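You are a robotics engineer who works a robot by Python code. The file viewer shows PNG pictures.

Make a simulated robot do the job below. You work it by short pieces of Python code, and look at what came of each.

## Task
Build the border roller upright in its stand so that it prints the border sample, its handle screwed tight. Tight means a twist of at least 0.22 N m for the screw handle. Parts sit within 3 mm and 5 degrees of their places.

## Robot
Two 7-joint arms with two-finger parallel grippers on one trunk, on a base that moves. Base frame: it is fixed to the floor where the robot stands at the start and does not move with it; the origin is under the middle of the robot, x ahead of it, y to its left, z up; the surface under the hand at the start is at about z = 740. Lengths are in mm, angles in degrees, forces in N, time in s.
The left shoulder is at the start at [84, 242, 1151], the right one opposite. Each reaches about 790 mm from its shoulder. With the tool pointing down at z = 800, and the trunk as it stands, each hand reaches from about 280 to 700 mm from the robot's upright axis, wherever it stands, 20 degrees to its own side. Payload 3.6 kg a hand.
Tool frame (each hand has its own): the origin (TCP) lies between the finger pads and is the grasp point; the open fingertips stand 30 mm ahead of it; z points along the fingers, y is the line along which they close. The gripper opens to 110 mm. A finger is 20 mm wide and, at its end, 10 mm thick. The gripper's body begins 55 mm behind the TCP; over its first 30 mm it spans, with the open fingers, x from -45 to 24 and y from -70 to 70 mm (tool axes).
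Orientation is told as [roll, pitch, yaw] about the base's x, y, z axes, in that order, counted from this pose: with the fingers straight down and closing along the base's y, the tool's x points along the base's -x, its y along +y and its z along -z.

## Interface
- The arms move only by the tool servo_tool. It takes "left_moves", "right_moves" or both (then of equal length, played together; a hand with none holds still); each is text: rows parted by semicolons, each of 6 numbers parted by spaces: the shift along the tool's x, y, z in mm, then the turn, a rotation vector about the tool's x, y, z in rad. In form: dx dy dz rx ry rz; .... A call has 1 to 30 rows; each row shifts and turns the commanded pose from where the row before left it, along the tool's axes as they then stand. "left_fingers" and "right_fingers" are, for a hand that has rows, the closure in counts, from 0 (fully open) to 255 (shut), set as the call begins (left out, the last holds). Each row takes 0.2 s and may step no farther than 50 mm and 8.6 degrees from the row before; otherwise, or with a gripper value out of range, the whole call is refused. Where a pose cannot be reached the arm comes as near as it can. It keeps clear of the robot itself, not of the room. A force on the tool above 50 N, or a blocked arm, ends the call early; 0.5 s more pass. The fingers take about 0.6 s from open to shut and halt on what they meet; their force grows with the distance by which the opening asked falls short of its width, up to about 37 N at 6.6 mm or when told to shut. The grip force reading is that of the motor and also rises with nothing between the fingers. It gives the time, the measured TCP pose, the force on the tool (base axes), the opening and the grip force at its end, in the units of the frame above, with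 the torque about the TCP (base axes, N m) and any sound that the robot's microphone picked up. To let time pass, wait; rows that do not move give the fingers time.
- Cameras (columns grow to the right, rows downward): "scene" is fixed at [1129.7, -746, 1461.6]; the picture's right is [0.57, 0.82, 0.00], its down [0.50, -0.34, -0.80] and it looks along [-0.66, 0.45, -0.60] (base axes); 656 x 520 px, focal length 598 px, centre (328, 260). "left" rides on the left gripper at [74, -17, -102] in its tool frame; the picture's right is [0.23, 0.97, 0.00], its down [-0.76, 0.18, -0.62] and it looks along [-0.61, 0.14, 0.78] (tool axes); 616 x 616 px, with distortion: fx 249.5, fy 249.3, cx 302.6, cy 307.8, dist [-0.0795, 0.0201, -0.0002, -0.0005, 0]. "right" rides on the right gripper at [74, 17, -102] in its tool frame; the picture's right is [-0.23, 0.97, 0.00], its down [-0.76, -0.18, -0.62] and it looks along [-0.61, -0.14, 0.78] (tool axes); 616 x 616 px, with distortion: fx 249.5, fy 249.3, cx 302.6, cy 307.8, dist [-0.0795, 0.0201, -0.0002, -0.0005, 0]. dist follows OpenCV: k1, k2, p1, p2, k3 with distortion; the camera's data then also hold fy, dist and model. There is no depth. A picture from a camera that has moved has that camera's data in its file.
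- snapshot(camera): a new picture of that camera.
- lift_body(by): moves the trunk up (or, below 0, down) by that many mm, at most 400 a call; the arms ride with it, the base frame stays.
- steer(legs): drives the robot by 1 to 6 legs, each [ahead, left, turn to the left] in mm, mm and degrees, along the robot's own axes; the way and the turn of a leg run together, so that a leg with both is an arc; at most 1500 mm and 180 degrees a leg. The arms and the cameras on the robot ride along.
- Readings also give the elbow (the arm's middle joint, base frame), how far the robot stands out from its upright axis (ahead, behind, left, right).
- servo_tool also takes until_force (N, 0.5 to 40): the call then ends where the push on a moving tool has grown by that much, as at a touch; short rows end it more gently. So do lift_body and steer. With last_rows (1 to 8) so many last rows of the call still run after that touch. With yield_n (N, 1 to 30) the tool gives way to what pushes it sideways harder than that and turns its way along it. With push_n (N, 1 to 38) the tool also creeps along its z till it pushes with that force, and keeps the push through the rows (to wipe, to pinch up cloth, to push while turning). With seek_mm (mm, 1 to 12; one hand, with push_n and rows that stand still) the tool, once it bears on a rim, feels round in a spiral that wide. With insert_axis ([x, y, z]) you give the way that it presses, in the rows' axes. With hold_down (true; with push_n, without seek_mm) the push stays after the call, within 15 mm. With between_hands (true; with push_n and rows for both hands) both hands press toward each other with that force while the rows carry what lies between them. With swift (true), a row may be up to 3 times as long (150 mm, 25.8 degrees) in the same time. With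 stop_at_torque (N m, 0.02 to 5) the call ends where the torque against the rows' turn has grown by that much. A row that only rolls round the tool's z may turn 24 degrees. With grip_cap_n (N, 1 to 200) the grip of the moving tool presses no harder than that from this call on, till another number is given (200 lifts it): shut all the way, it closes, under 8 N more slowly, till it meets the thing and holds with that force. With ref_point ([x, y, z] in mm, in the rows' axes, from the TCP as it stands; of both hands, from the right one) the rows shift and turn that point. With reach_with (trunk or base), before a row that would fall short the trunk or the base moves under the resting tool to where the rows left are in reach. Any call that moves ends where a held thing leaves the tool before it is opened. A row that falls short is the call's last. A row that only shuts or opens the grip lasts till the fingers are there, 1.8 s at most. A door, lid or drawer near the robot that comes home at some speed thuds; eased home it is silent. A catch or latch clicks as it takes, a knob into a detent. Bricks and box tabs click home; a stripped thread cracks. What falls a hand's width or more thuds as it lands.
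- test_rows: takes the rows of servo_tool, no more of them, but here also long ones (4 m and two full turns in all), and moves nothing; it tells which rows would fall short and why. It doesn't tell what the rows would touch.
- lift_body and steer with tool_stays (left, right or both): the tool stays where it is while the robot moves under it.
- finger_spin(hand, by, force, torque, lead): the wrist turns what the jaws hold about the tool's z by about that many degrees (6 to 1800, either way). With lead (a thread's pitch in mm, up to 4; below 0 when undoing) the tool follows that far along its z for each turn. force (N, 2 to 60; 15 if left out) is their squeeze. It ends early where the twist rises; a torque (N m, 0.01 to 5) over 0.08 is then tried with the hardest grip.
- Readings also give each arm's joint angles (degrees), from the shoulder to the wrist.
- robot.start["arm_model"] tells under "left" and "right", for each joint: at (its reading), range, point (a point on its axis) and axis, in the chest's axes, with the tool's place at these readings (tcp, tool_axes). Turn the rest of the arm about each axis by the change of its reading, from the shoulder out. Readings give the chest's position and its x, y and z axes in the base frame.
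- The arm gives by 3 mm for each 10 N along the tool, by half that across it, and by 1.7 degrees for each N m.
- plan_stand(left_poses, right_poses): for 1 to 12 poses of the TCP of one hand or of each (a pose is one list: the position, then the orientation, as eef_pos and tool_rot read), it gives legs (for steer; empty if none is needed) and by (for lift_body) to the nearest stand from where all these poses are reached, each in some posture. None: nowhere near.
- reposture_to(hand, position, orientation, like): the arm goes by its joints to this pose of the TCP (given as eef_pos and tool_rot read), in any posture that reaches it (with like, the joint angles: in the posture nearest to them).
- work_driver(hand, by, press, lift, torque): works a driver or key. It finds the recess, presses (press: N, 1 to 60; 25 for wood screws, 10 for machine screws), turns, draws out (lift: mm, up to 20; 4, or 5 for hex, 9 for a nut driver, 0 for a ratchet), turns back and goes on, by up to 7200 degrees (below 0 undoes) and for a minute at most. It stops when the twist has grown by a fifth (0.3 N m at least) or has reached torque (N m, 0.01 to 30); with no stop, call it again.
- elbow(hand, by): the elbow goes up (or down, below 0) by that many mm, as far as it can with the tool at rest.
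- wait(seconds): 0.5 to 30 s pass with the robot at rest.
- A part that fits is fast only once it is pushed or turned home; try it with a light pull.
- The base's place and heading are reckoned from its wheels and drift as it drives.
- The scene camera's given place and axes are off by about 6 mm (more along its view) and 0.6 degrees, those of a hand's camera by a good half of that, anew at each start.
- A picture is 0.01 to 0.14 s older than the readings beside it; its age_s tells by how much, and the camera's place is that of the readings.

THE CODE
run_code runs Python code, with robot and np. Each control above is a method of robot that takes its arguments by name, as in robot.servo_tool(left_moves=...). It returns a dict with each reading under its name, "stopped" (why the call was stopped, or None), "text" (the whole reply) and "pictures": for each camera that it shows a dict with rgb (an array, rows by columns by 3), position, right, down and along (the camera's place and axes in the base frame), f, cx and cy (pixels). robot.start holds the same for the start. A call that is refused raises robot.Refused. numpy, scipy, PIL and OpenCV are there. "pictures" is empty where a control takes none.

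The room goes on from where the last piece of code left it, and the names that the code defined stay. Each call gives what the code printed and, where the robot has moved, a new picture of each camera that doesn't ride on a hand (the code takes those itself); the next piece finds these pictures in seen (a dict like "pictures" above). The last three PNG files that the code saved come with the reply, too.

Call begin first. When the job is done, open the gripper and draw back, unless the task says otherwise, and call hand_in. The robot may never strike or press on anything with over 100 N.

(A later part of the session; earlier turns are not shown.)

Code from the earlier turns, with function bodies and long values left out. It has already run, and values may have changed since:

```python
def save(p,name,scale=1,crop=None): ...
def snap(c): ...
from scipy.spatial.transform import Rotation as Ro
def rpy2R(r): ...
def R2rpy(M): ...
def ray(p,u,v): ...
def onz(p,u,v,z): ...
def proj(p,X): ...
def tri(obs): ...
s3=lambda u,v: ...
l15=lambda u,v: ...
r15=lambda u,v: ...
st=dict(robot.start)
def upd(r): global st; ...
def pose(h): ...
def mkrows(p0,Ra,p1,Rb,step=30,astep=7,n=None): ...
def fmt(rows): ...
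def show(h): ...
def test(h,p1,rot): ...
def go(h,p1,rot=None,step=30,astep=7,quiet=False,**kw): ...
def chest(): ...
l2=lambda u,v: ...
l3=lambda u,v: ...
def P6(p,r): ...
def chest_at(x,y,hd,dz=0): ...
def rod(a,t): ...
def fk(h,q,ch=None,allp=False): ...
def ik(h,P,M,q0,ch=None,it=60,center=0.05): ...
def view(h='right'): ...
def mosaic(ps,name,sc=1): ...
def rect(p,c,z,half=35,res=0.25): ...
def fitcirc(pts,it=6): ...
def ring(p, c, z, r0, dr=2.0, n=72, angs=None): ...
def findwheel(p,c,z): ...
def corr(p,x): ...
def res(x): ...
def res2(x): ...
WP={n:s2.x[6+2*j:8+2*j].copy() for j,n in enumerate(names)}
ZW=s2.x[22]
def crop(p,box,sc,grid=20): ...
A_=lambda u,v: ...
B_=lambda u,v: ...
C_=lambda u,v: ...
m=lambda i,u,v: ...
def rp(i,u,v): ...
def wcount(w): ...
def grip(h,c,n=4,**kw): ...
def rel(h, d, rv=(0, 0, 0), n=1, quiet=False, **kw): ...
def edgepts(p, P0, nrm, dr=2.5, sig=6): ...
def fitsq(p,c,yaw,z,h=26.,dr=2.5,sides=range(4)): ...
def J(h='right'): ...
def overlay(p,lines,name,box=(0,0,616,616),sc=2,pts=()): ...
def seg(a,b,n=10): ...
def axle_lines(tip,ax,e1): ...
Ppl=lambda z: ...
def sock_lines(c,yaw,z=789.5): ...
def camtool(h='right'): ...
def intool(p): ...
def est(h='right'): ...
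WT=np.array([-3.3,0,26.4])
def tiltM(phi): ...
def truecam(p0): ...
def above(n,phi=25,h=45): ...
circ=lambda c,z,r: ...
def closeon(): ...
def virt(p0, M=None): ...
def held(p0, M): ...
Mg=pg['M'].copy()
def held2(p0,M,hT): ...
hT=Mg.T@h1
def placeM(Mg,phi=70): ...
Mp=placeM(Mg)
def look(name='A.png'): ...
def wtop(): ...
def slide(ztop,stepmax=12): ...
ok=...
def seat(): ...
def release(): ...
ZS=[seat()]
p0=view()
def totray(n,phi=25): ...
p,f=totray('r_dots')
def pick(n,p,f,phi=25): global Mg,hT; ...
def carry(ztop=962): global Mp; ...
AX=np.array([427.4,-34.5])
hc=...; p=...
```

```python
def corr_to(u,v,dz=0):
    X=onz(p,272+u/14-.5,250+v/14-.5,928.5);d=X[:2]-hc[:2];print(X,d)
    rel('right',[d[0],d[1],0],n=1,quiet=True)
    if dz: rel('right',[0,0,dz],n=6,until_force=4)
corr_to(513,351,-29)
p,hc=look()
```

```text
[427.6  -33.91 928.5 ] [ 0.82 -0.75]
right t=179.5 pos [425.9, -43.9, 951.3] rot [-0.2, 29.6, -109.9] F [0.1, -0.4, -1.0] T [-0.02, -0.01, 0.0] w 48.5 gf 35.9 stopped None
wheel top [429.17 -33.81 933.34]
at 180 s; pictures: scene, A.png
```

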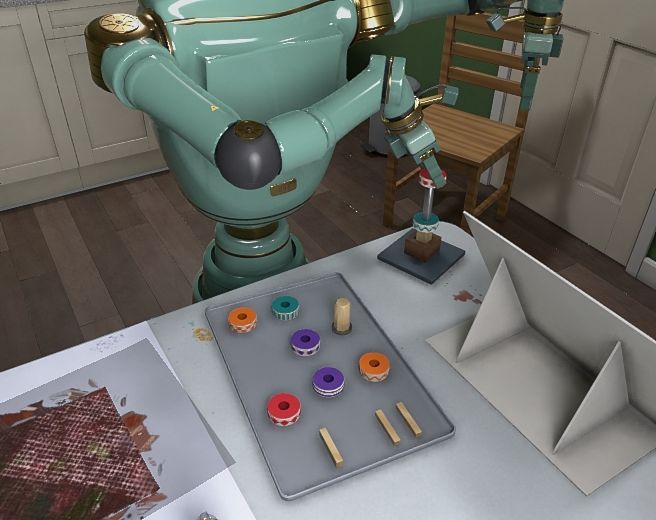

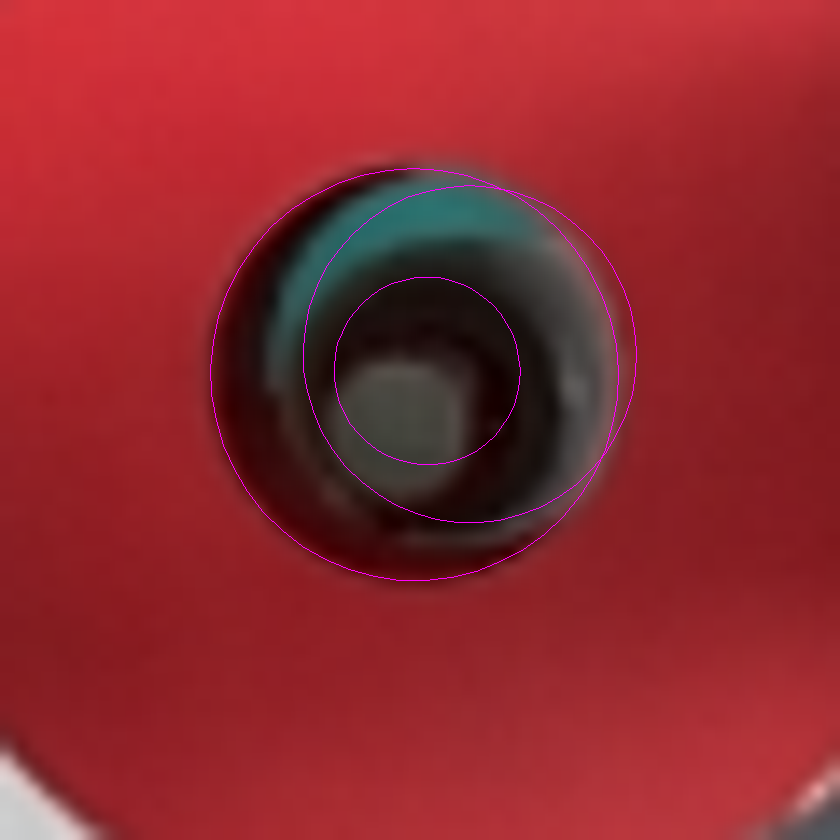

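```python
corr_to(402,428)
p,hc=look()
```

```text
[427.   -35.34 928.5 ] [-2.17 -1.53]
wheel top [426.13 -35.16 932.13]
at 180 s; pictures: scene, A.png
```

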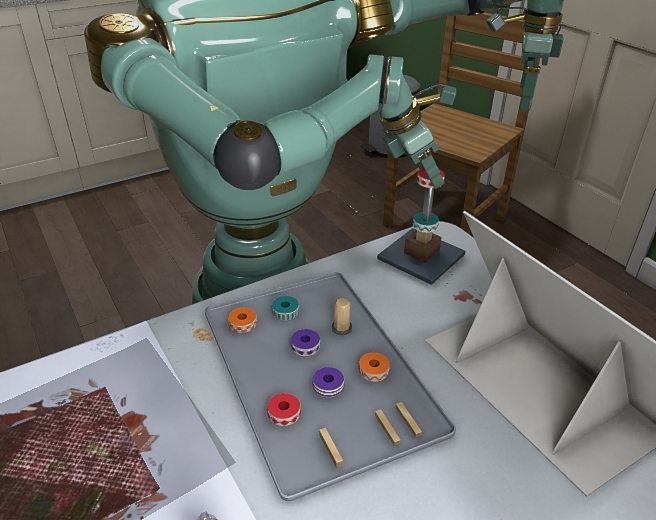

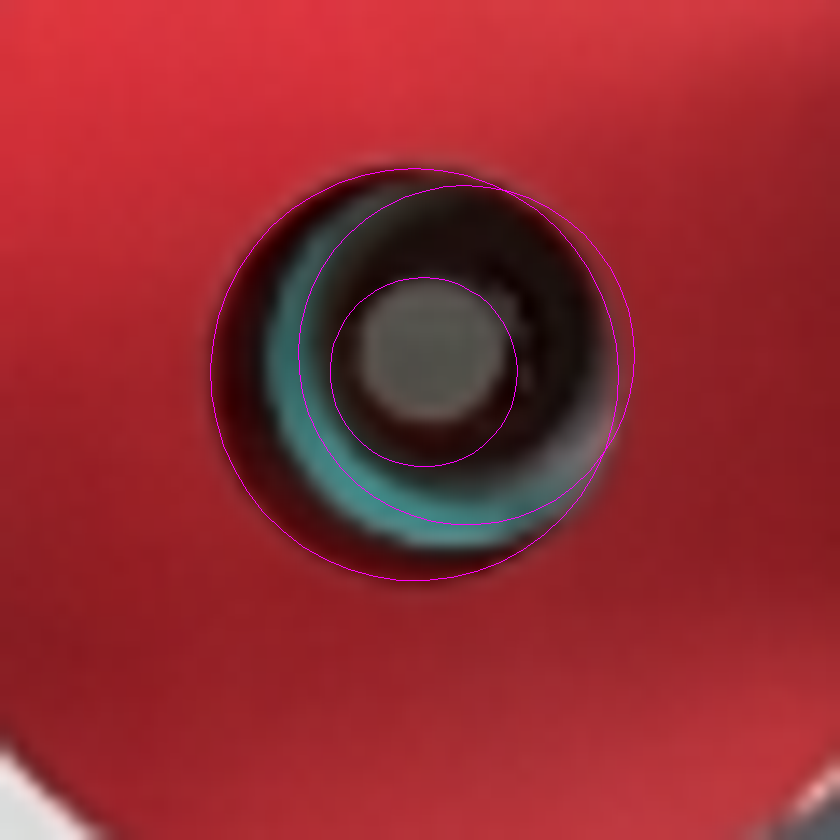

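```python
def enter():
    for k in range(10):
        if wtop()<908: return True
        r=rel('right',[0,0,-4],n=2,until_force=6)
        if r['stopped'] or st['right_ft_force'][2]>3: return False
    return True
def finish(nxt=None,phi=25):
    global p,f
    zt=ZS[0]+16*len(ZS)
    if not (enter() and slide(zt+3.5)):
        print('HALT at',wtop());look();return False
    ZS.append(seat());print(ZS)
    if abs(ZS[-1]-zt)>3: print('unexpected height');look();return False
    release()
    if nxt:
        p,f=totray(nxt,phi)
        overlay(p,[circ(f[0],ZW,8.5),circ(f[0],ZW,24)],'B.png',(100,50,520,400),2.2)
    return True
finish('p_lines')
```

```text
right t=180.7 pos [422.6, -46.7, 947.5] rot [-0.1, 29.6, -109.8] F [-0.1, 1.1, -0.4] T [-0.01, 0.01, 0.0] w 48.5 gf 34.8 stopped None
right t=181.6 pos [423.3, -46.2, 943.5] rot [-0.1, 29.6, -109.8] F [0.2, -0.1, -0.3] T [0.0, 0.01, -0.01] w 48.5 gf 35.8 stopped None
right t=182.4 pos [422.5, -46.0, 937.5] rot [-0.2, 29.6, -109.9] F [-0.7, -0.3, 0.2] T [-0.01, 0.01, 0.04] w 48.5 gf 35.4 stopped None
right t=183.2 pos [423.8, -48.8, 934.1] rot [-0.1, 29.6, -109.9] F [0.2, -0.2, -0.2] T [0.01, -0.01, -0.01] w 48.5 gf 35.8 stopped None
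right t=184.0 pos [423.0, -46.4, 931.1] rot [-0.1, 29.6, -109.8] F [0.4, 0.8, -0.3] T [0.03, -0.01, 0.06] w 48.5 gf 35.4 stopped None
right t=185.7 pos [423.0, -46.2, 926.4] rot [-0.2, 29.6, -109.8] F [-0.8, -0.4, -1.4] T [0.0, 0.0, -0.05] w 48.5 gf 35.4 stopped None
right t=186.6 pos [423.1, -46.8, 922.9] rot [-0.1, 29.6, -109.8] F [-0.5, -1.0, -0.6] T [0.01, -0.04, -0.01] w 48.5 gf 35.0 stopped None
right t=187.8 pos [423.8, -46.4, 910.9] rot [-0.1, 29.6, -109.8] F [0.1, 1.2, -0.2] T [0.0, -0.01, -0.04] w 48.5 gf 35.4 stopped None
right t=188.8 pos [422.5, -47.1, 900.1] rot [-0.1, 29.6, -109.8] F [0.2, 0.6, -1.2] T [0.03, -0.02, -0.01] w 48.5 gf 35.7 stopped None
right t=190.1 pos [422.5, -48.2, 887.6] rot [-0.1, 29.6, -109.8] F [-0.3, 1.3, -1.2] T [0.03, -0.02, 0.0] w 48.5 gf 35.2 stopped None
right t=191.1 pos [422.5, -46.0, 874.3] rot [-0.2, 29.6, -109.9] F [0.1, 0.6, -0.8] T [-0.01, 0.0, 0.0] w 48.5 gf 35.5 stopped None
right t=191.8 pos [422.1, -46.2, 871.8] rot [-0.2, 29.6, -109.9] F [0.8, 0.8, -0.3] T [-0.02, -0.01, -0.01] w 48.5 gf 35.3 stopped None
right t=193.9 pos [422.6, -46.6, 868.5] rot [-0.1, 30.0, -110.0] F [0.3, 0.9, 3.9] T [0.12, -0.01, -0.01] w 48.5 gf 35.7 stopped None
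seated wheel top 850.8247508030578 steps 4
[np.float64(835.0187002447733), np.float64(850.8247508030578)]
right t=195.1 pos [422.6, -47.0, 868.0] rot [-0.3, 29.7, -110.0] F [-0.1, 0.4, -0.1] T [-0.06, 0.0, 0.0] w 65.8 gf 0.1 stopped None
right t=196.8 pos [423.1, -44.3, 985.4] rot [-0.3, 29.7, -110.0] F [0.3, 0.0, 0.0] T [0.01, -0.01, -0.03] w 65.8 gf 0.0 stopped None
right t=203.6 pos [591.3, -391.7, 821.9] rot [-0.1, 30.4, -155.0] F [0.3, -0.1, 0.0] T [0.01, 0.0, 0.01] w 65.8 gf 0.1 stopped None
   q [71.6, 45.9, -85.8, 109.1, 62.7, -69.0, -113.9] elbow [358.6, -675.5, 1042.0]
p_lines (array([ 600.77, -384.9 ]), np.float64(8.483725297112585), np.float64(0.09175931495173244), array([ 600.45, -384.72]), np.float64(24.02176920003833), np.float64(0.19315767330619993)) prior [ 600.8  -385.97]
at 204 s; pictures: scene, B.png
```

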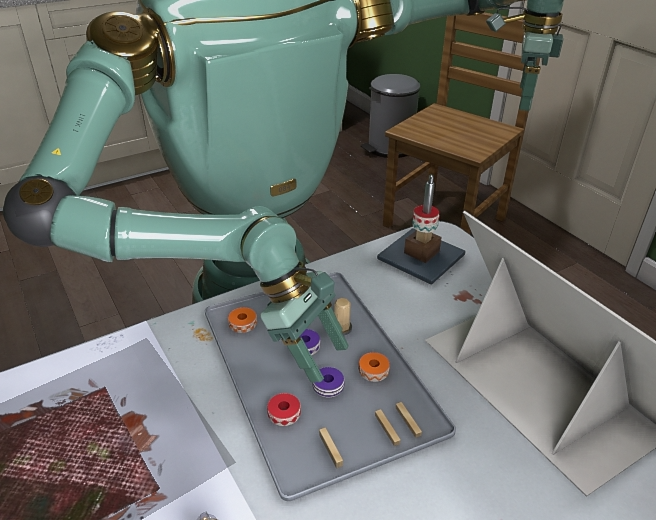

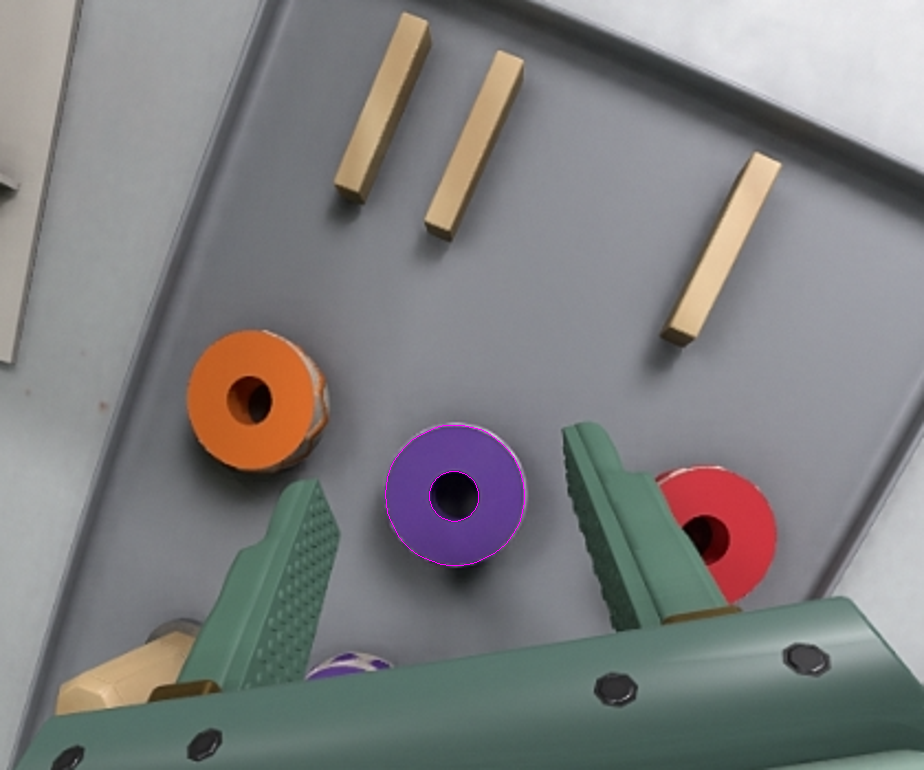

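```python
AX=np.array([427.0,-35.0])
if pick('p_lines',p,f): p,hc=carry(956)
```

```text
right t=204.5 pos [591.3, -388.0, 796.5] rot [0.3, 29.8, -154.9] F [-1.1, 0.5, -0.4] T [0.03, -0.02, -0.02] w 56.6 gf 0.0 stopped None
second [ -0.28  -0.46 -19.19]
right t=205.9 pos [591.8, -389.5, 777.4] rot [0.2, 29.9, -155.0] F [0.3, -0.5, 0.8] T [-0.01, -0.02, 0.01] w 56.6 gf 0.2 stopped None
right t=206.5 pos [592.2, -389.5, 777.9] rot [0.3, 29.8, -155.0] F [0.5, -0.8, -0.8] T [-0.02, 0.0, -0.04] w 53.5 gf 0.0 stopped None
right t=207.9 pos [591.3, -389.6, 777.7] rot [0.2, 29.8, -155.0] F [-1.6, -0.1, 0.8] T [-0.02, 0.02, -0.01] w 48.8 gf 14.0 stopped None
right t=208.4 pos [591.3, -389.6, 777.7] rot [0.2, 29.8, -155.0] F [-0.3, -0.1, 2.4] T [0.01, 0.01, -0.01] w 48.4 gf 35.6 stopped None
held [ 0.77 -0.19 19.16] 0.057153708882022335 0.1686665653488934
right t=210.0 pos [592.4, -389.2, 847.2] rot [0.2, 29.8, -155.0] F [0.1, 0.6, -0.4] T [0.01, 0.0, 0.02] w 48.4 gf 34.8 stopped None
after lift [ 0.45  0.01 18.93] 0.13137488383495333
right t=216.2 pos [425.6, -44.6, 972.6] rot [0.1, 29.9, -110.4] F [-0.5, -1.3, 0.2] T [-0.02, 0.01, 0.0] w 48.4 gf 35.1 stopped None
   q [91.5, -5.4, -86.3, 103.5, 89.0, -86.9, -114.4] elbow [453.2, -415.9, 1109.4]
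(array([ 1.46, -0.11, 18.29]), np.float64(0.4373128113522556))
wheel top [428.64 -34.05 956.29]
at 216 s; pictures: scene, A.png
```

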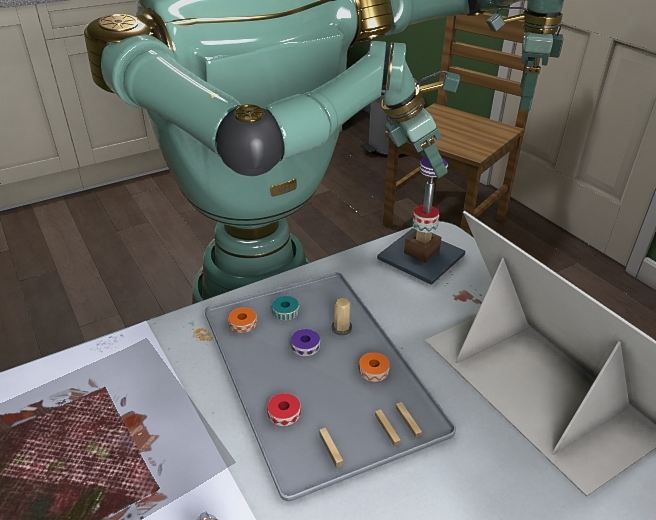

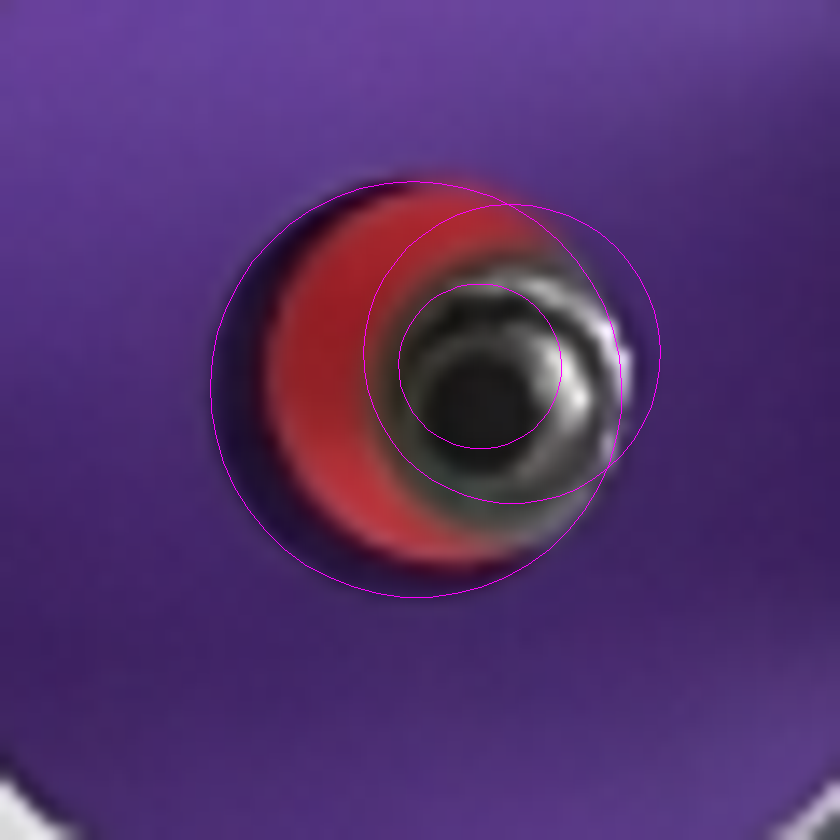

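```python
corr_to(483,410,-23)
p,hc=look()
```

```text
[427.66 -35.92 928.5 ] [-0.98 -1.87]
right t=218.2 pos [421.7, -45.7, 948.9] rot [0.1, 29.9, -110.4] F [-0.2, -0.4, 0.1] T [0.01, 0.02, 0.02] w 48.4 gf 35.2 stopped None
wheel top [426.39 -35.7  933.24]
at 218 s; pictures: scene, A.png
```

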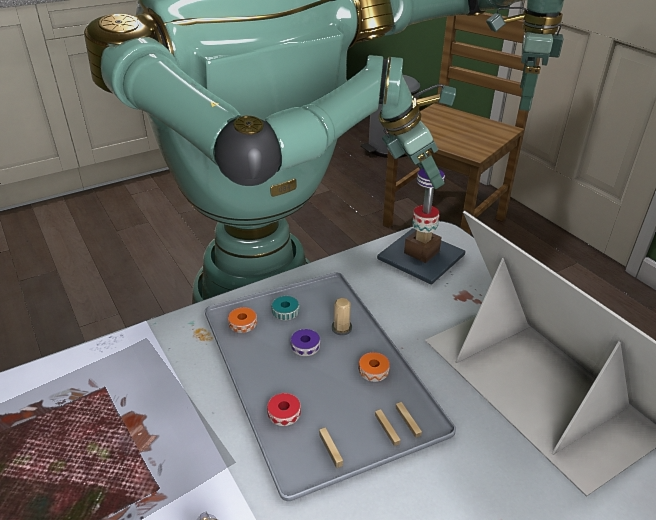

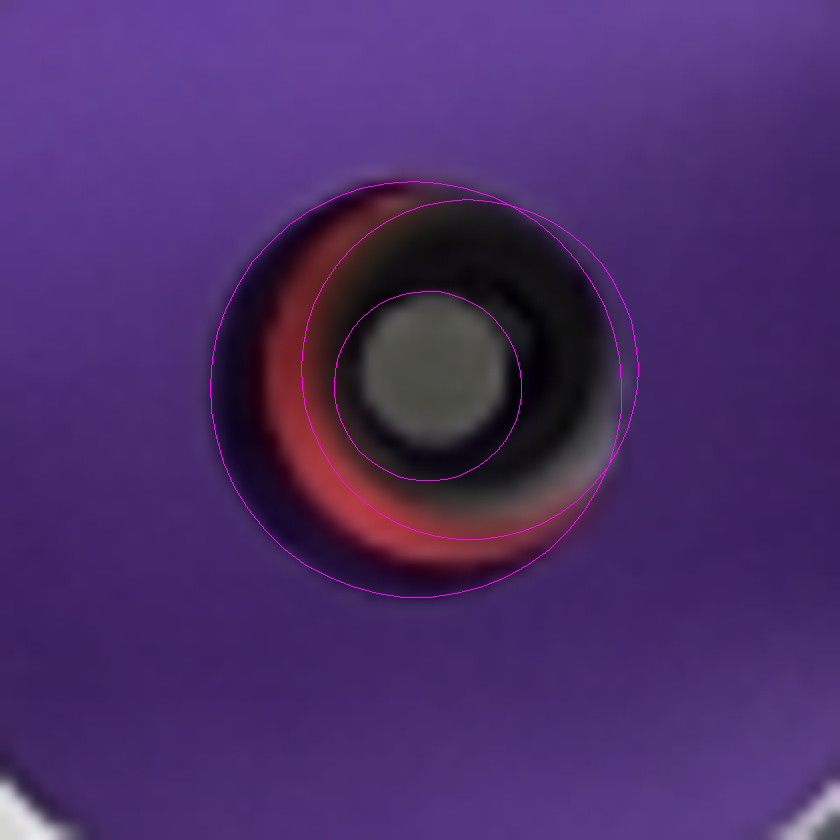

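```python
if finish():
    go('right',[450,-200,985],tiltM(55),step=30)
    r=upd(robot.lift_body(by=130));print(r['text'])
    q=st['right_joint angles']
    for n in ['o_check','r_dia','t_bars']:
        for z in (930,880,777):
            M=tiltM(25);P=np.r_[WP[n],752.3]-M@WT;P[2]=z
            q2,e,mg,el=ik('right',P,M,q);print(n,z,q2.round(),round(e,1),round(mg),el.round())
```

```text
right t=218.9 pos [423.4, -45.4, 944.6] rot [0.2, 29.9, -110.3] F [-0.4, 0.5, -0.5] T [0.02, -0.01, 0.0] w 48.4 gf 35.7 stopped None
right t=219.6 pos [422.8, -44.3, 942.5] rot [0.1, 29.9, -110.3] F [0.2, 0.2, 0.1] T [0.03, 0.0, 0.0] w 48.4 gf 35.4 stopped None
right t=220.3 pos [422.5, -47.0, 938.7] rot [0.1, 29.9, -110.4] F [-0.3, 0.3, -0.7] T [0.03, 0.0, 0.01] w 48.4 gf 35.0 stopped None
right t=221.0 pos [422.5, -45.9, 934.4] rot [0.1, 29.9, -110.3] F [0.6, -0.3, -0.2] T [0.01, 0.0, 0.05] w 48.4 gf 35.2 stopped None
right t=221.8 pos [422.4, -48.0, 929.5] rot [0.1, 29.9, -110.4] F [0.3, 0.9, -1.1] T [0.03, 0.0, -0.01] w 48.4 gf 35.8 stopped None
right t=222.5 pos [423.5, -45.7, 926.6] rot [0.1, 29.9, -110.4] F [-0.5, 0.5, -1.3] T [0.03, 0.03, 0.02] w 48.4 gf 36.0 stopped None
right t=223.4 pos [423.7, -47.0, 921.5] rot [0.2, 29.9, -110.3] F [-0.3, 0.9, -0.8] T [-0.03, -0.04, -0.01] w 48.4 gf 35.2 stopped None
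right t=224.4 pos [422.6, -48.4, 908.8] rot [0.1, 30.0, -110.3] F [0.7, -0.1, -0.3] T [-0.03, -0.02, 0.02] w 48.4 gf 35.0 stopped None
right t=225.4 pos [422.7, -45.2, 898.3] rot [0.1, 29.9, -110.2] F [0.4, 0.0, 0.0] T [0.02, -0.01, -0.01] w 48.4 gf 35.2 stopped None
right t=226.5 pos [424.0, -46.6, 885.3] rot [0.0, 29.9, -110.3] F [0.1, 0.3, 0.2] T [0.02, -0.01, 0.0] w 48.4 gf 35.5 stopped None
right t=227.8 pos [423.9, -47.0, 884.3] rot [0.2, 29.9, -110.4] F [0.0, 0.0, 2.6] T [-0.07, 0.01, 0.02] w 48.4 gf 36.0 stopped None
seated wheel top 868.0751525657506 steps 2
[np.float64(835.0187002447733), np.float64(850.8247508030578), np.float64(868.0751525657506)]
right t=229.0 pos [424.2, -46.8, 883.9] rot [-0.1, 29.6, -110.4] F [-0.6, 0.2, -0.7] T [0.03, -0.02, 0.03] w 66.3 gf 0.1 stopped None
right t=231.4 pos [423.2, -47.2, 986.0] rot [0.0, 29.6, -110.4] F [0.1, 0.0, 0.0] T [0.04, 0.02, 0.02] w 66.3 gf 0.1 stopped None
right t=233.2 pos [450.2, -200.1, 983.6] rot [0.1, 30.2, -124.8] F [0.0, 0.2, 0.3] T [-0.01, 0.0, -0.03] w 66.3 gf 0.0 stopped None
time_s: 235.2
left_eef_pos: [400.6, 227.6, 1168.5]
left_tool_rot: [-0.4, 0.3, 39.8]
left_ft_force: [0.2, -0.1, 0.5]
left_ft_torque: [-0.01, -0.01, 0.0]
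left_width: 110.1
left_finger_force: 0.0
left_joint angles: [68.5, 91.3, -50.9, 115.7, -128.2, 127.0, -159.8]
left_elbow: [132.0, 325.3, 1297.6]
right_eef_pos: [450.5, -199.8, 1113.6]
right_tool_rot: [0.1, 30.0, -124.9]
right_ft_force: [0.2, 0.6, -0.9]
right_ft_torque: [0.04, -0.03, -0.02]
right_width: 66.3
right_finger_force: 0.0
right_joint angles: [95.9, 22.8, -93.5, 121.6, 89.5, -77.7, -109.0]
right_elbow: [411.3, -567.3, 1293.1]
trunk travel left (down, up): [-400.0, 363.0]
robot x, y, heading: [64.8, -227.8, -0.2]
stands out: [434.0, 316.0, 617.0, 392.0]
chest position: [92.1, -230.7, 1287.5]
chest axes: [[0.9974, -0.0012, -0.0725], [0.0012, 1.0, -0.0002], [0.0725, 0.0001, 0.9974]]
o_check 930 [ 45.  64. -85. 138.  40. -74. -99.] 0.0 6 [ 219. -740. 1165.]
o_check 880 [  39.   61.  -86.  130.   32.  -67. -100.] 0.0 14 [ 215. -730. 1142.]
o_check 777 [  32.   52.  -88.  109.   16.  -53. -100.] 0.0 35 [ 213. -700. 1096.]
r_dia 930 [  68.   51.  -90.   96.   70.  -53. -135.] 0.0 37 [ 308. -697. 1191.]
r_dia 880 [  67.   47.  -95.   89.   64.  -44. -136.] 0.0 36 [ 316. -683. 1176.]
r_dia 777 [  64.   36. -109.   68.   58.  -23. -136.] 0.0 36 [ 339. -632. 1142.]
t_bars 930 [ 49.  47. -87. 133.  46. -89. -89.] 0.0 11 [ 277. -679. 1120.]
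t_bars 880 [ 42.  45. -87. 125.  37. -81. -93.] 0.0 19 [ 261. -673. 1098.]
t_bars 777 [ 34.  39. -88. 106.  21. -64. -98.] 0.0 38 [ 241. -646. 1060.]
at 235 s; pictures: scene
```

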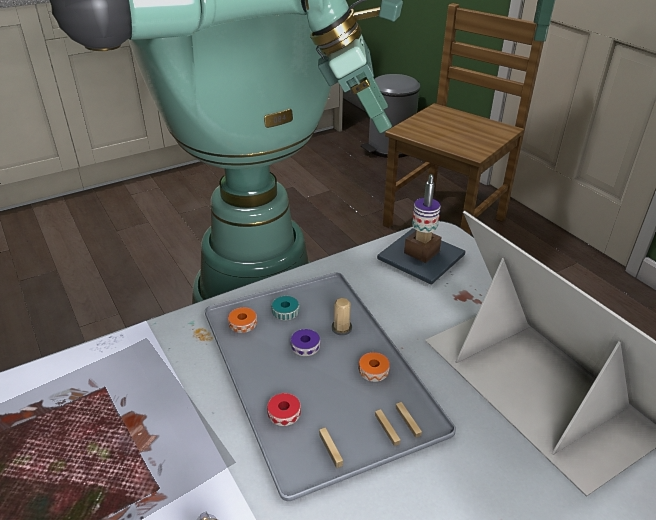

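```python
def carry(ztop=956):
    global Mp
    Mp=placeM(Mg);P,M=pose('right')
    go('right',[P[0],P[1],885],None,step=25,quiet=True)
    go('right',[450,-170,990],Mp,step=25,quiet=True)
    go('right',np.r_[AX,ztop+12]-Mp@hT,Mp,step=15,quiet=True)
    go('right',np.r_[AX,ztop]-Mp@hT,Mp,step=6,until_force=4);J()
    p0=view();p=truecam(p0);print(held2(p0,Mp,hT)[:2])
    hc=p['Pf']+p['M']@hT;print('wheel top',hc)
    overlay(p,[circ(hc,928.5,4),circ(hc,911,8),circ(hc,hc[2],8.5)],'A.png',(272,250,332,310),14)
    return p,hc
p,f=totray('o_check')
overlay(p,[circ(f[0],ZW,8.5),circ(f[0],ZW,24)],'B.png',(100,50,520,400),2.2)
```

```text
right t=240.9 pos [388.5, -431.8, 821.5] rot [-0.3, 30.1, -155.0] F [0.5, 0.3, 0.6] T [0.0, 0.0, 0.02] w 66.3 gf 0.0 stopped None
   q [52.2, 54.7, -108.7, 118.7, 18.6, -57.6, -87.3] elbow [254.0, -710.2, 1144.4]
o_check (array([ 398.51, -427.17]), np.float64(8.435878890264224), np.float64(0.08083576236276448), array([ 398.33, -427.1 ]), np.float64(23.90276877039576), np.float64(0.1280039301101197)) prior [ 399.15 -427.98]
at 241 s; pictures: scene, B.png
```

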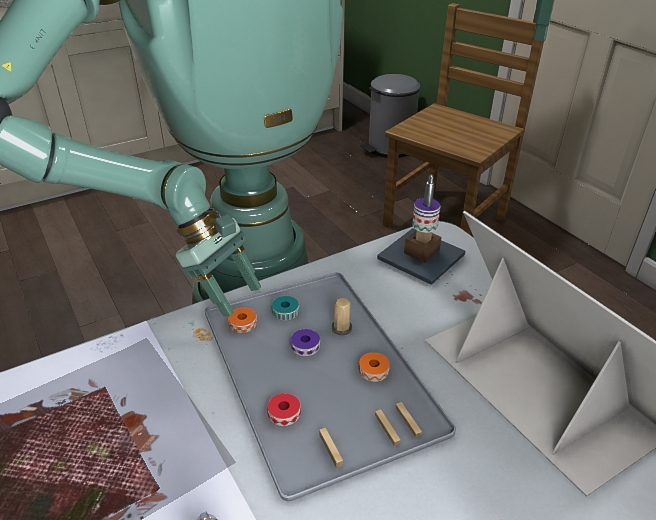

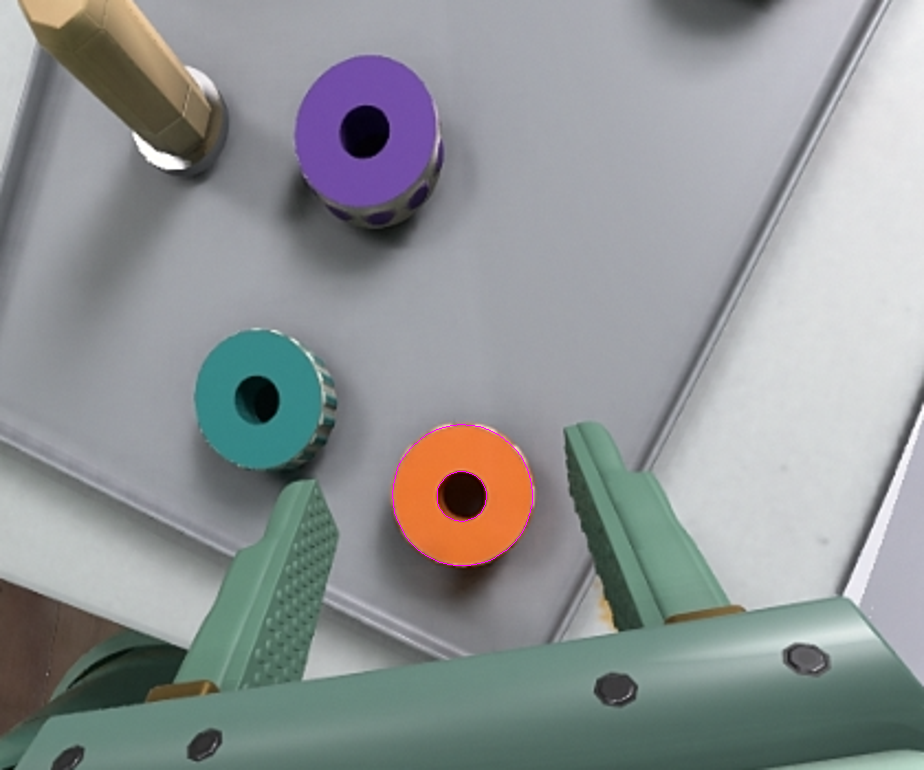

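```python
if pick('o_check',p,f): p,hc=carry(956)
```

```text
right t=241.9 pos [390.6, -432.6, 796.8] rot [0.1, 30.0, -154.7] F [0.7, -0.1, 0.3] T [0.0, -0.04, -0.01] w 57.1 gf 0.0 stopped None
second [ -0.74   0.61 -20.29]
right t=243.2 pos [389.1, -430.5, 776.6] rot [0.2, 30.0, -154.7] F [-0.6, 1.0, 0.1] T [0.01, 0.0, 0.05] w 57.1 gf 0.0 stopped None
right t=243.8 pos [389.4, -430.4, 776.2] rot [0.2, 30.0, -154.7] F [-2.1, 0.4, 0.5] T [-0.02, -0.01, 0.01] w 54.5 gf 0.1 stopped None
right t=245.7 pos [388.7, -430.5, 776.9] rot [0.2, 30.0, -154.8] F [-1.0, -1.3, 4.6] T [0.05, 0.07, 0.02] w 49.4 gf 14.1 stopped None
right t=246.2 pos [388.7, -430.5, 776.9] rot [0.1, 30.0, -154.8] F [-0.6, -0.4, 2.5] T [-0.01, 0.04, -0.03] w 49.0 gf 35.9 stopped None
held [ 0.55 -0.28 19.28] 0.0667493715873218 0.08748979684487758
right t=247.6 pos [389.4, -432.2, 845.1] rot [0.3, 29.9, -154.6] F [0.7, -0.5, -0.3] T [0.01, -0.01, 0.02] w 49.0 gf 35.4 stopped None
after lift [ 0.6  -0.09 18.59] 0.2457125232683942
right t=254.8 pos [422.8, -46.5, 971.5] rot [0.3, 29.6, -110.0] F [1.1, -0.4, -0.1] T [-0.05, 0.03, -0.01] w 49.0 gf 35.7 stopped None
   q [80.1, -5.4, -104.3, 91.0, 73.9, -62.0, -125.6] elbow [405.8, -413.6, 1204.5]
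(array([ 1.39,  0.12, 17.85]), np.float64(0.3548562727097895))
wheel top [425.96 -36.5  954.78]
at 255 s; pictures: scene, A.png
```

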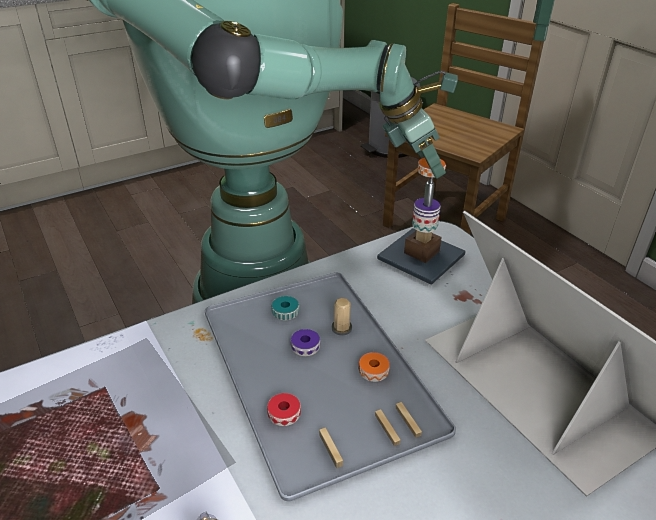

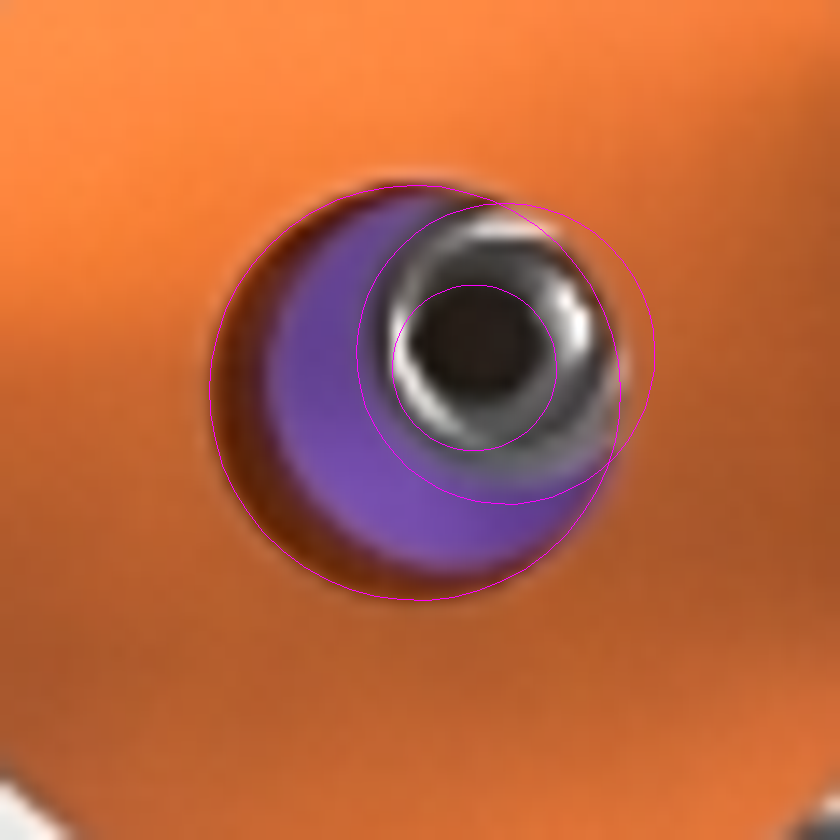

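```python
corr_to(478,346,-22)
p,hc=look()
```

```text
[426.68 -35.68 928.5 ] [0.72 0.82]
right t=257.0 pos [423.9, -44.5, 948.0] rot [0.3, 29.6, -110.0] F [-0.5, 0.2, -0.7] T [0.03, 0.03, 0.03] w 49.0 gf 35.3 stopped None
wheel top [426.46 -34.75 932.08]
at 257 s; pictures: scene, A.png
```

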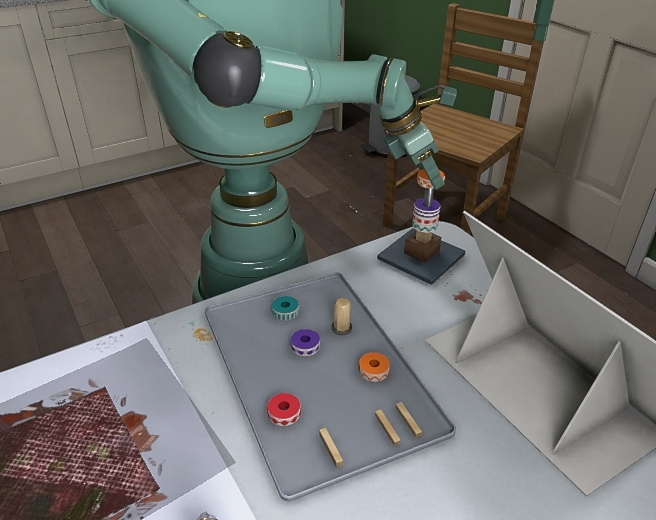

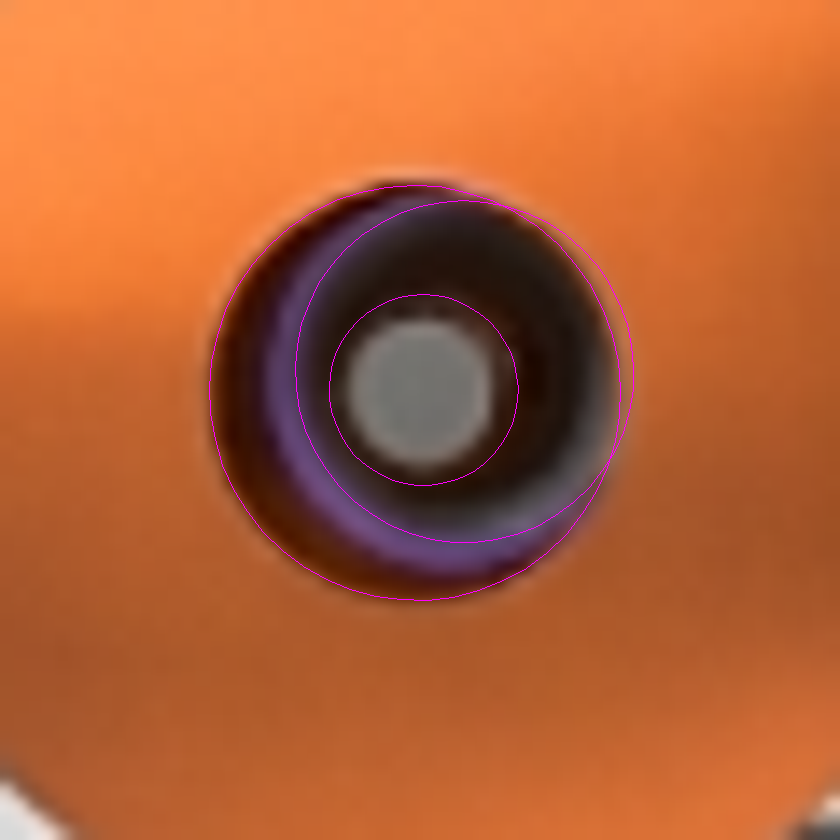

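```python
finish('r_dia')
```

```text
right t=257.8 pos [423.8, -46.4, 944.8] rot [0.3, 29.6, -110.0] F [-0.5, -0.2, -0.8] T [0.0, -0.01, 0.01] w 49.0 gf 35.9 stopped None
right t=258.6 pos [422.8, -45.5, 940.9] rot [0.3, 29.6, -109.9] F [0.0, -0.2, -1.0] T [-0.02, 0.01, 0.01] w 49.0 gf 36.1 stopped None
right t=259.5 pos [423.3, -45.1, 937.8] rot [0.3, 29.6, -110.0] F [0.1, 0.3, 0.5] T [0.0, -0.01, 0.04] w 49.0 gf 35.6 stopped None
right t=260.2 pos [423.7, -45.0, 932.7] rot [0.3, 29.6, -110.0] F [0.2, -0.6, -0.1] T [0.01, -0.02, -0.01] w 49.0 gf 35.6 stopped None
right t=261.1 pos [423.0, -45.1, 929.4] rot [0.3, 29.6, -110.0] F [0.4, 0.3, 0.6] T [0.0, 0.02, 0.0] w 49.0 gf 35.5 stopped None
right t=261.9 pos [423.8, -45.4, 925.8] rot [0.3, 29.6, -109.9] F [0.4, -0.4, -0.5] T [-0.01, 0.0, 0.01] w 49.0 gf 35.8 stopped None
right t=262.8 pos [424.5, -44.5, 921.7] rot [0.3, 29.6, -110.0] F [0.3, 0.5, 0.8] T [-0.02, 0.01, 0.01] w 49.0 gf 35.5 stopped None
right t=263.9 pos [423.9, -44.0, 909.4] rot [0.3, 29.6, -110.0] F [0.4, -0.6, -1.2] T [-0.01, 0.0, 0.01] w 49.0 gf 35.5 stopped None
right t=264.9 pos [423.5, -46.1, 904.0] rot [0.3, 29.6, -110.0] F [-0.2, 0.0, -0.1] T [0.0, 0.01, -0.01] w 49.0 gf 35.1 stopped None
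right t=266.2 pos [423.1, -44.3, 899.8] rot [0.3, 29.8, -110.1] F [-0.1, 0.9, 4.2] T [0.12, -0.05, -0.04] w 49.0 gf 35.2 stopped None
seated wheel top 883.344675169075 steps 3
[np.float64(835.0187002447733), np.float64(850.8247508030578), np.float64(868.0751525657506), np.float64(883.344675169075)]
right t=268.1 pos [424.2, -45.3, 898.4] rot [0.3, 29.9, -110.1] F [0.9, 0.3, -0.6] T [-0.03, -0.01, 0.0] w 66.0 gf 0.1 stopped None
right t=269.6 pos [422.2, -46.5, 985.8] rot [0.3, 29.9, -110.1] F [0.3, 0.8, -0.4] T [-0.01, -0.01, -0.01] w 66.0 gf 0.0 stopped None
right t=276.2 pos [598.6, -476.2, 820.1] rot [-0.2, 30.2, -155.5] F [-0.2, -0.1, 0.4] T [0.02, -0.01, -0.01] w 66.0 gf 0.1 stopped None
   q [68.9, 40.6, -109.8, 78.1, 57.5, -29.2, -130.8] elbow [336.8, -655.6, 1167.6]
r_dia (array([ 608.37, -470.93]), np.float64(8.484559096717547), np.float64(0.09487625343945064), array([ 608.2 , -470.87]), np.float64(24.066642384210123), np.float64(0.19828726553904197)) prior [ 607.16 -470.72]
at 276 s; pictures: scene, B.png
```

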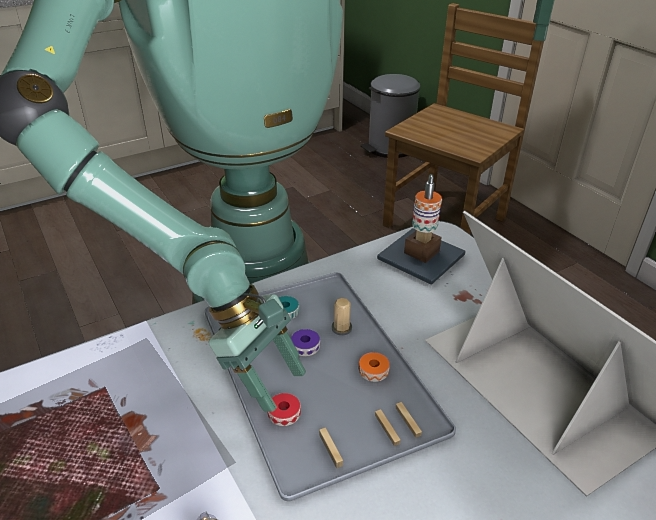

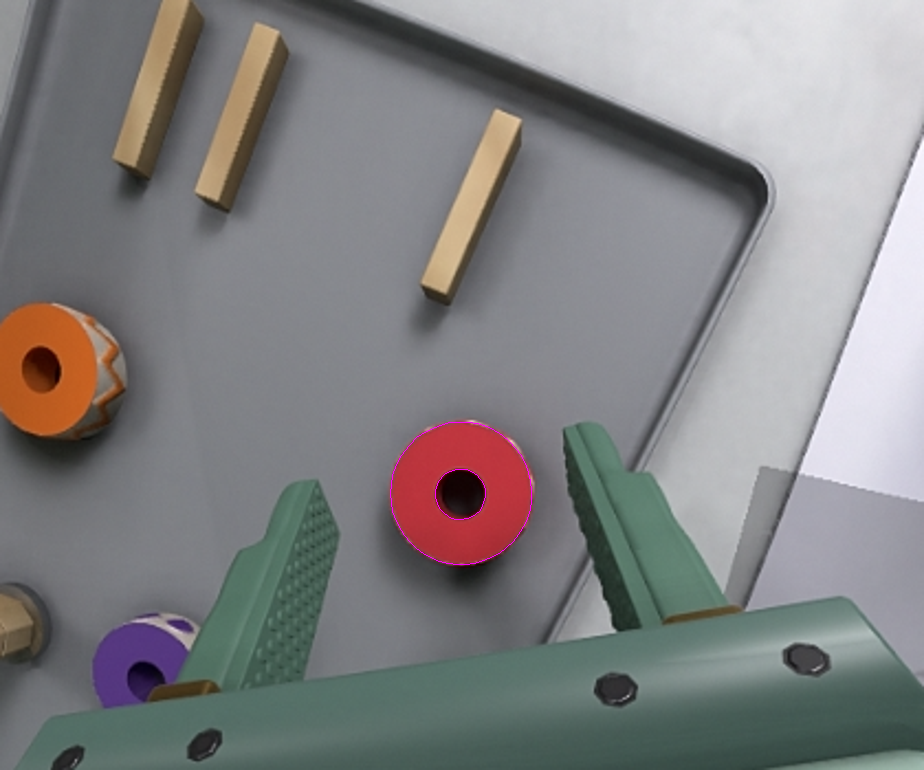

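```python
if pick('r_dia',p,f): p,hc=carry(956)
```

```text
right t=277.2 pos [599.1, -475.7, 797.3] rot [0.1, 29.6, -154.8] F [0.5, -0.3, -0.8] T [0.01, -0.01, 0.01] w 56.7 gf 0.0 stopped None
second [ -1.54   1.14 -19.99]
right t=278.7 pos [598.2, -474.5, 775.0] rot [0.0, 29.6, -154.8] F [0.5, -0.3, -0.1] T [0.02, -0.02, 0.0] w 56.7 gf 0.0 stopped None
right t=279.5 pos [598.5, -474.4, 775.5] rot [0.0, 29.6, -154.8] F [-0.2, 0.1, 0.5] T [-0.02, -0.01, -0.06] w 53.6 gf 0.1 stopped None
right t=280.9 pos [598.0, -474.1, 775.3] rot [0.0, 29.6, -154.9] F [0.2, 0.6, 0.9] T [0.03, 0.02, -0.03] w 48.3 gf 13.9 stopped None
right t=281.4 pos [597.9, -474.2, 775.3] rot [0.0, 29.6, -154.9] F [-0.6, 1.2, 2.1] T [0.02, -0.01, 0.01] w 47.7 gf 36.0 stopped None
held [ 0.08 -0.29 19.14] 0.04989407568032879 0.1283090585314075
right t=282.8 pos [597.2, -474.7, 845.3] rot [0.0, 29.5, -154.9] F [-0.1, 0.1, -0.9] T [-0.01, 0.0, -0.03] w 47.7 gf 34.9 stopped None
after lift [-0.11 -0.28 19.47] 0.15466908725089415
right t=290.3 pos [423.9, -42.9, 972.5] rot [-0.3, 29.4, -110.5] F [0.3, -0.1, 0.4] T [-0.03, -0.03, -0.01] w 47.7 gf 36.0 stopped None
   q [83.0, -6.6, -106.6, 90.1, 76.0, -58.7, -125.5] elbow [410.7, -408.2, 1219.3]
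(array([ 0.02, -0.33, 19.32]), np.float64(0.13035933203117908))
wheel top [427.24 -33.73 955.55]
at 290 s; pictures: scene, A.png
```

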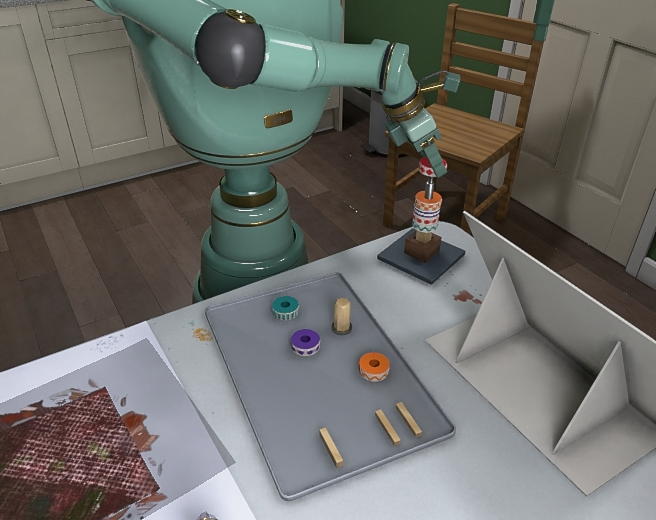

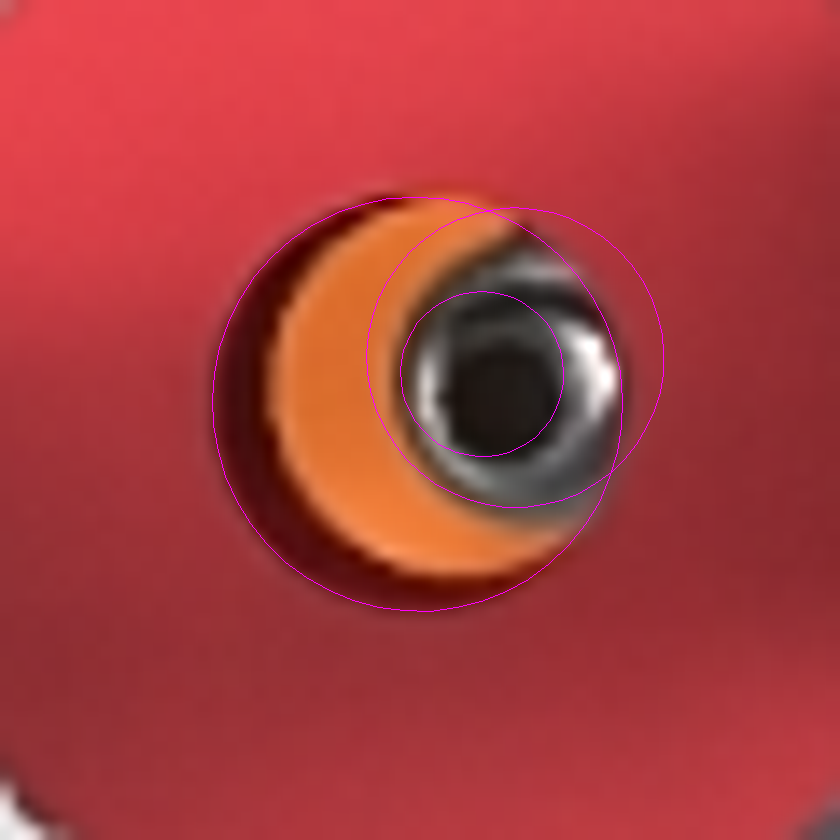

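```python
corr_to(502,400,-23)
p,hc=look()
```

```text
[427.42 -35.29 928.5 ] [ 0.18 -1.57]
right t=292.9 pos [422.9, -44.2, 949.3] rot [-0.3, 29.4, -110.5] F [0.3, 0.5, -0.7] T [-0.01, 0.01, 0.03] w 47.6 gf 35.6 stopped None
wheel top [426.44 -34.63 932.9 ]
at 293 s; pictures: scene, A.png
```

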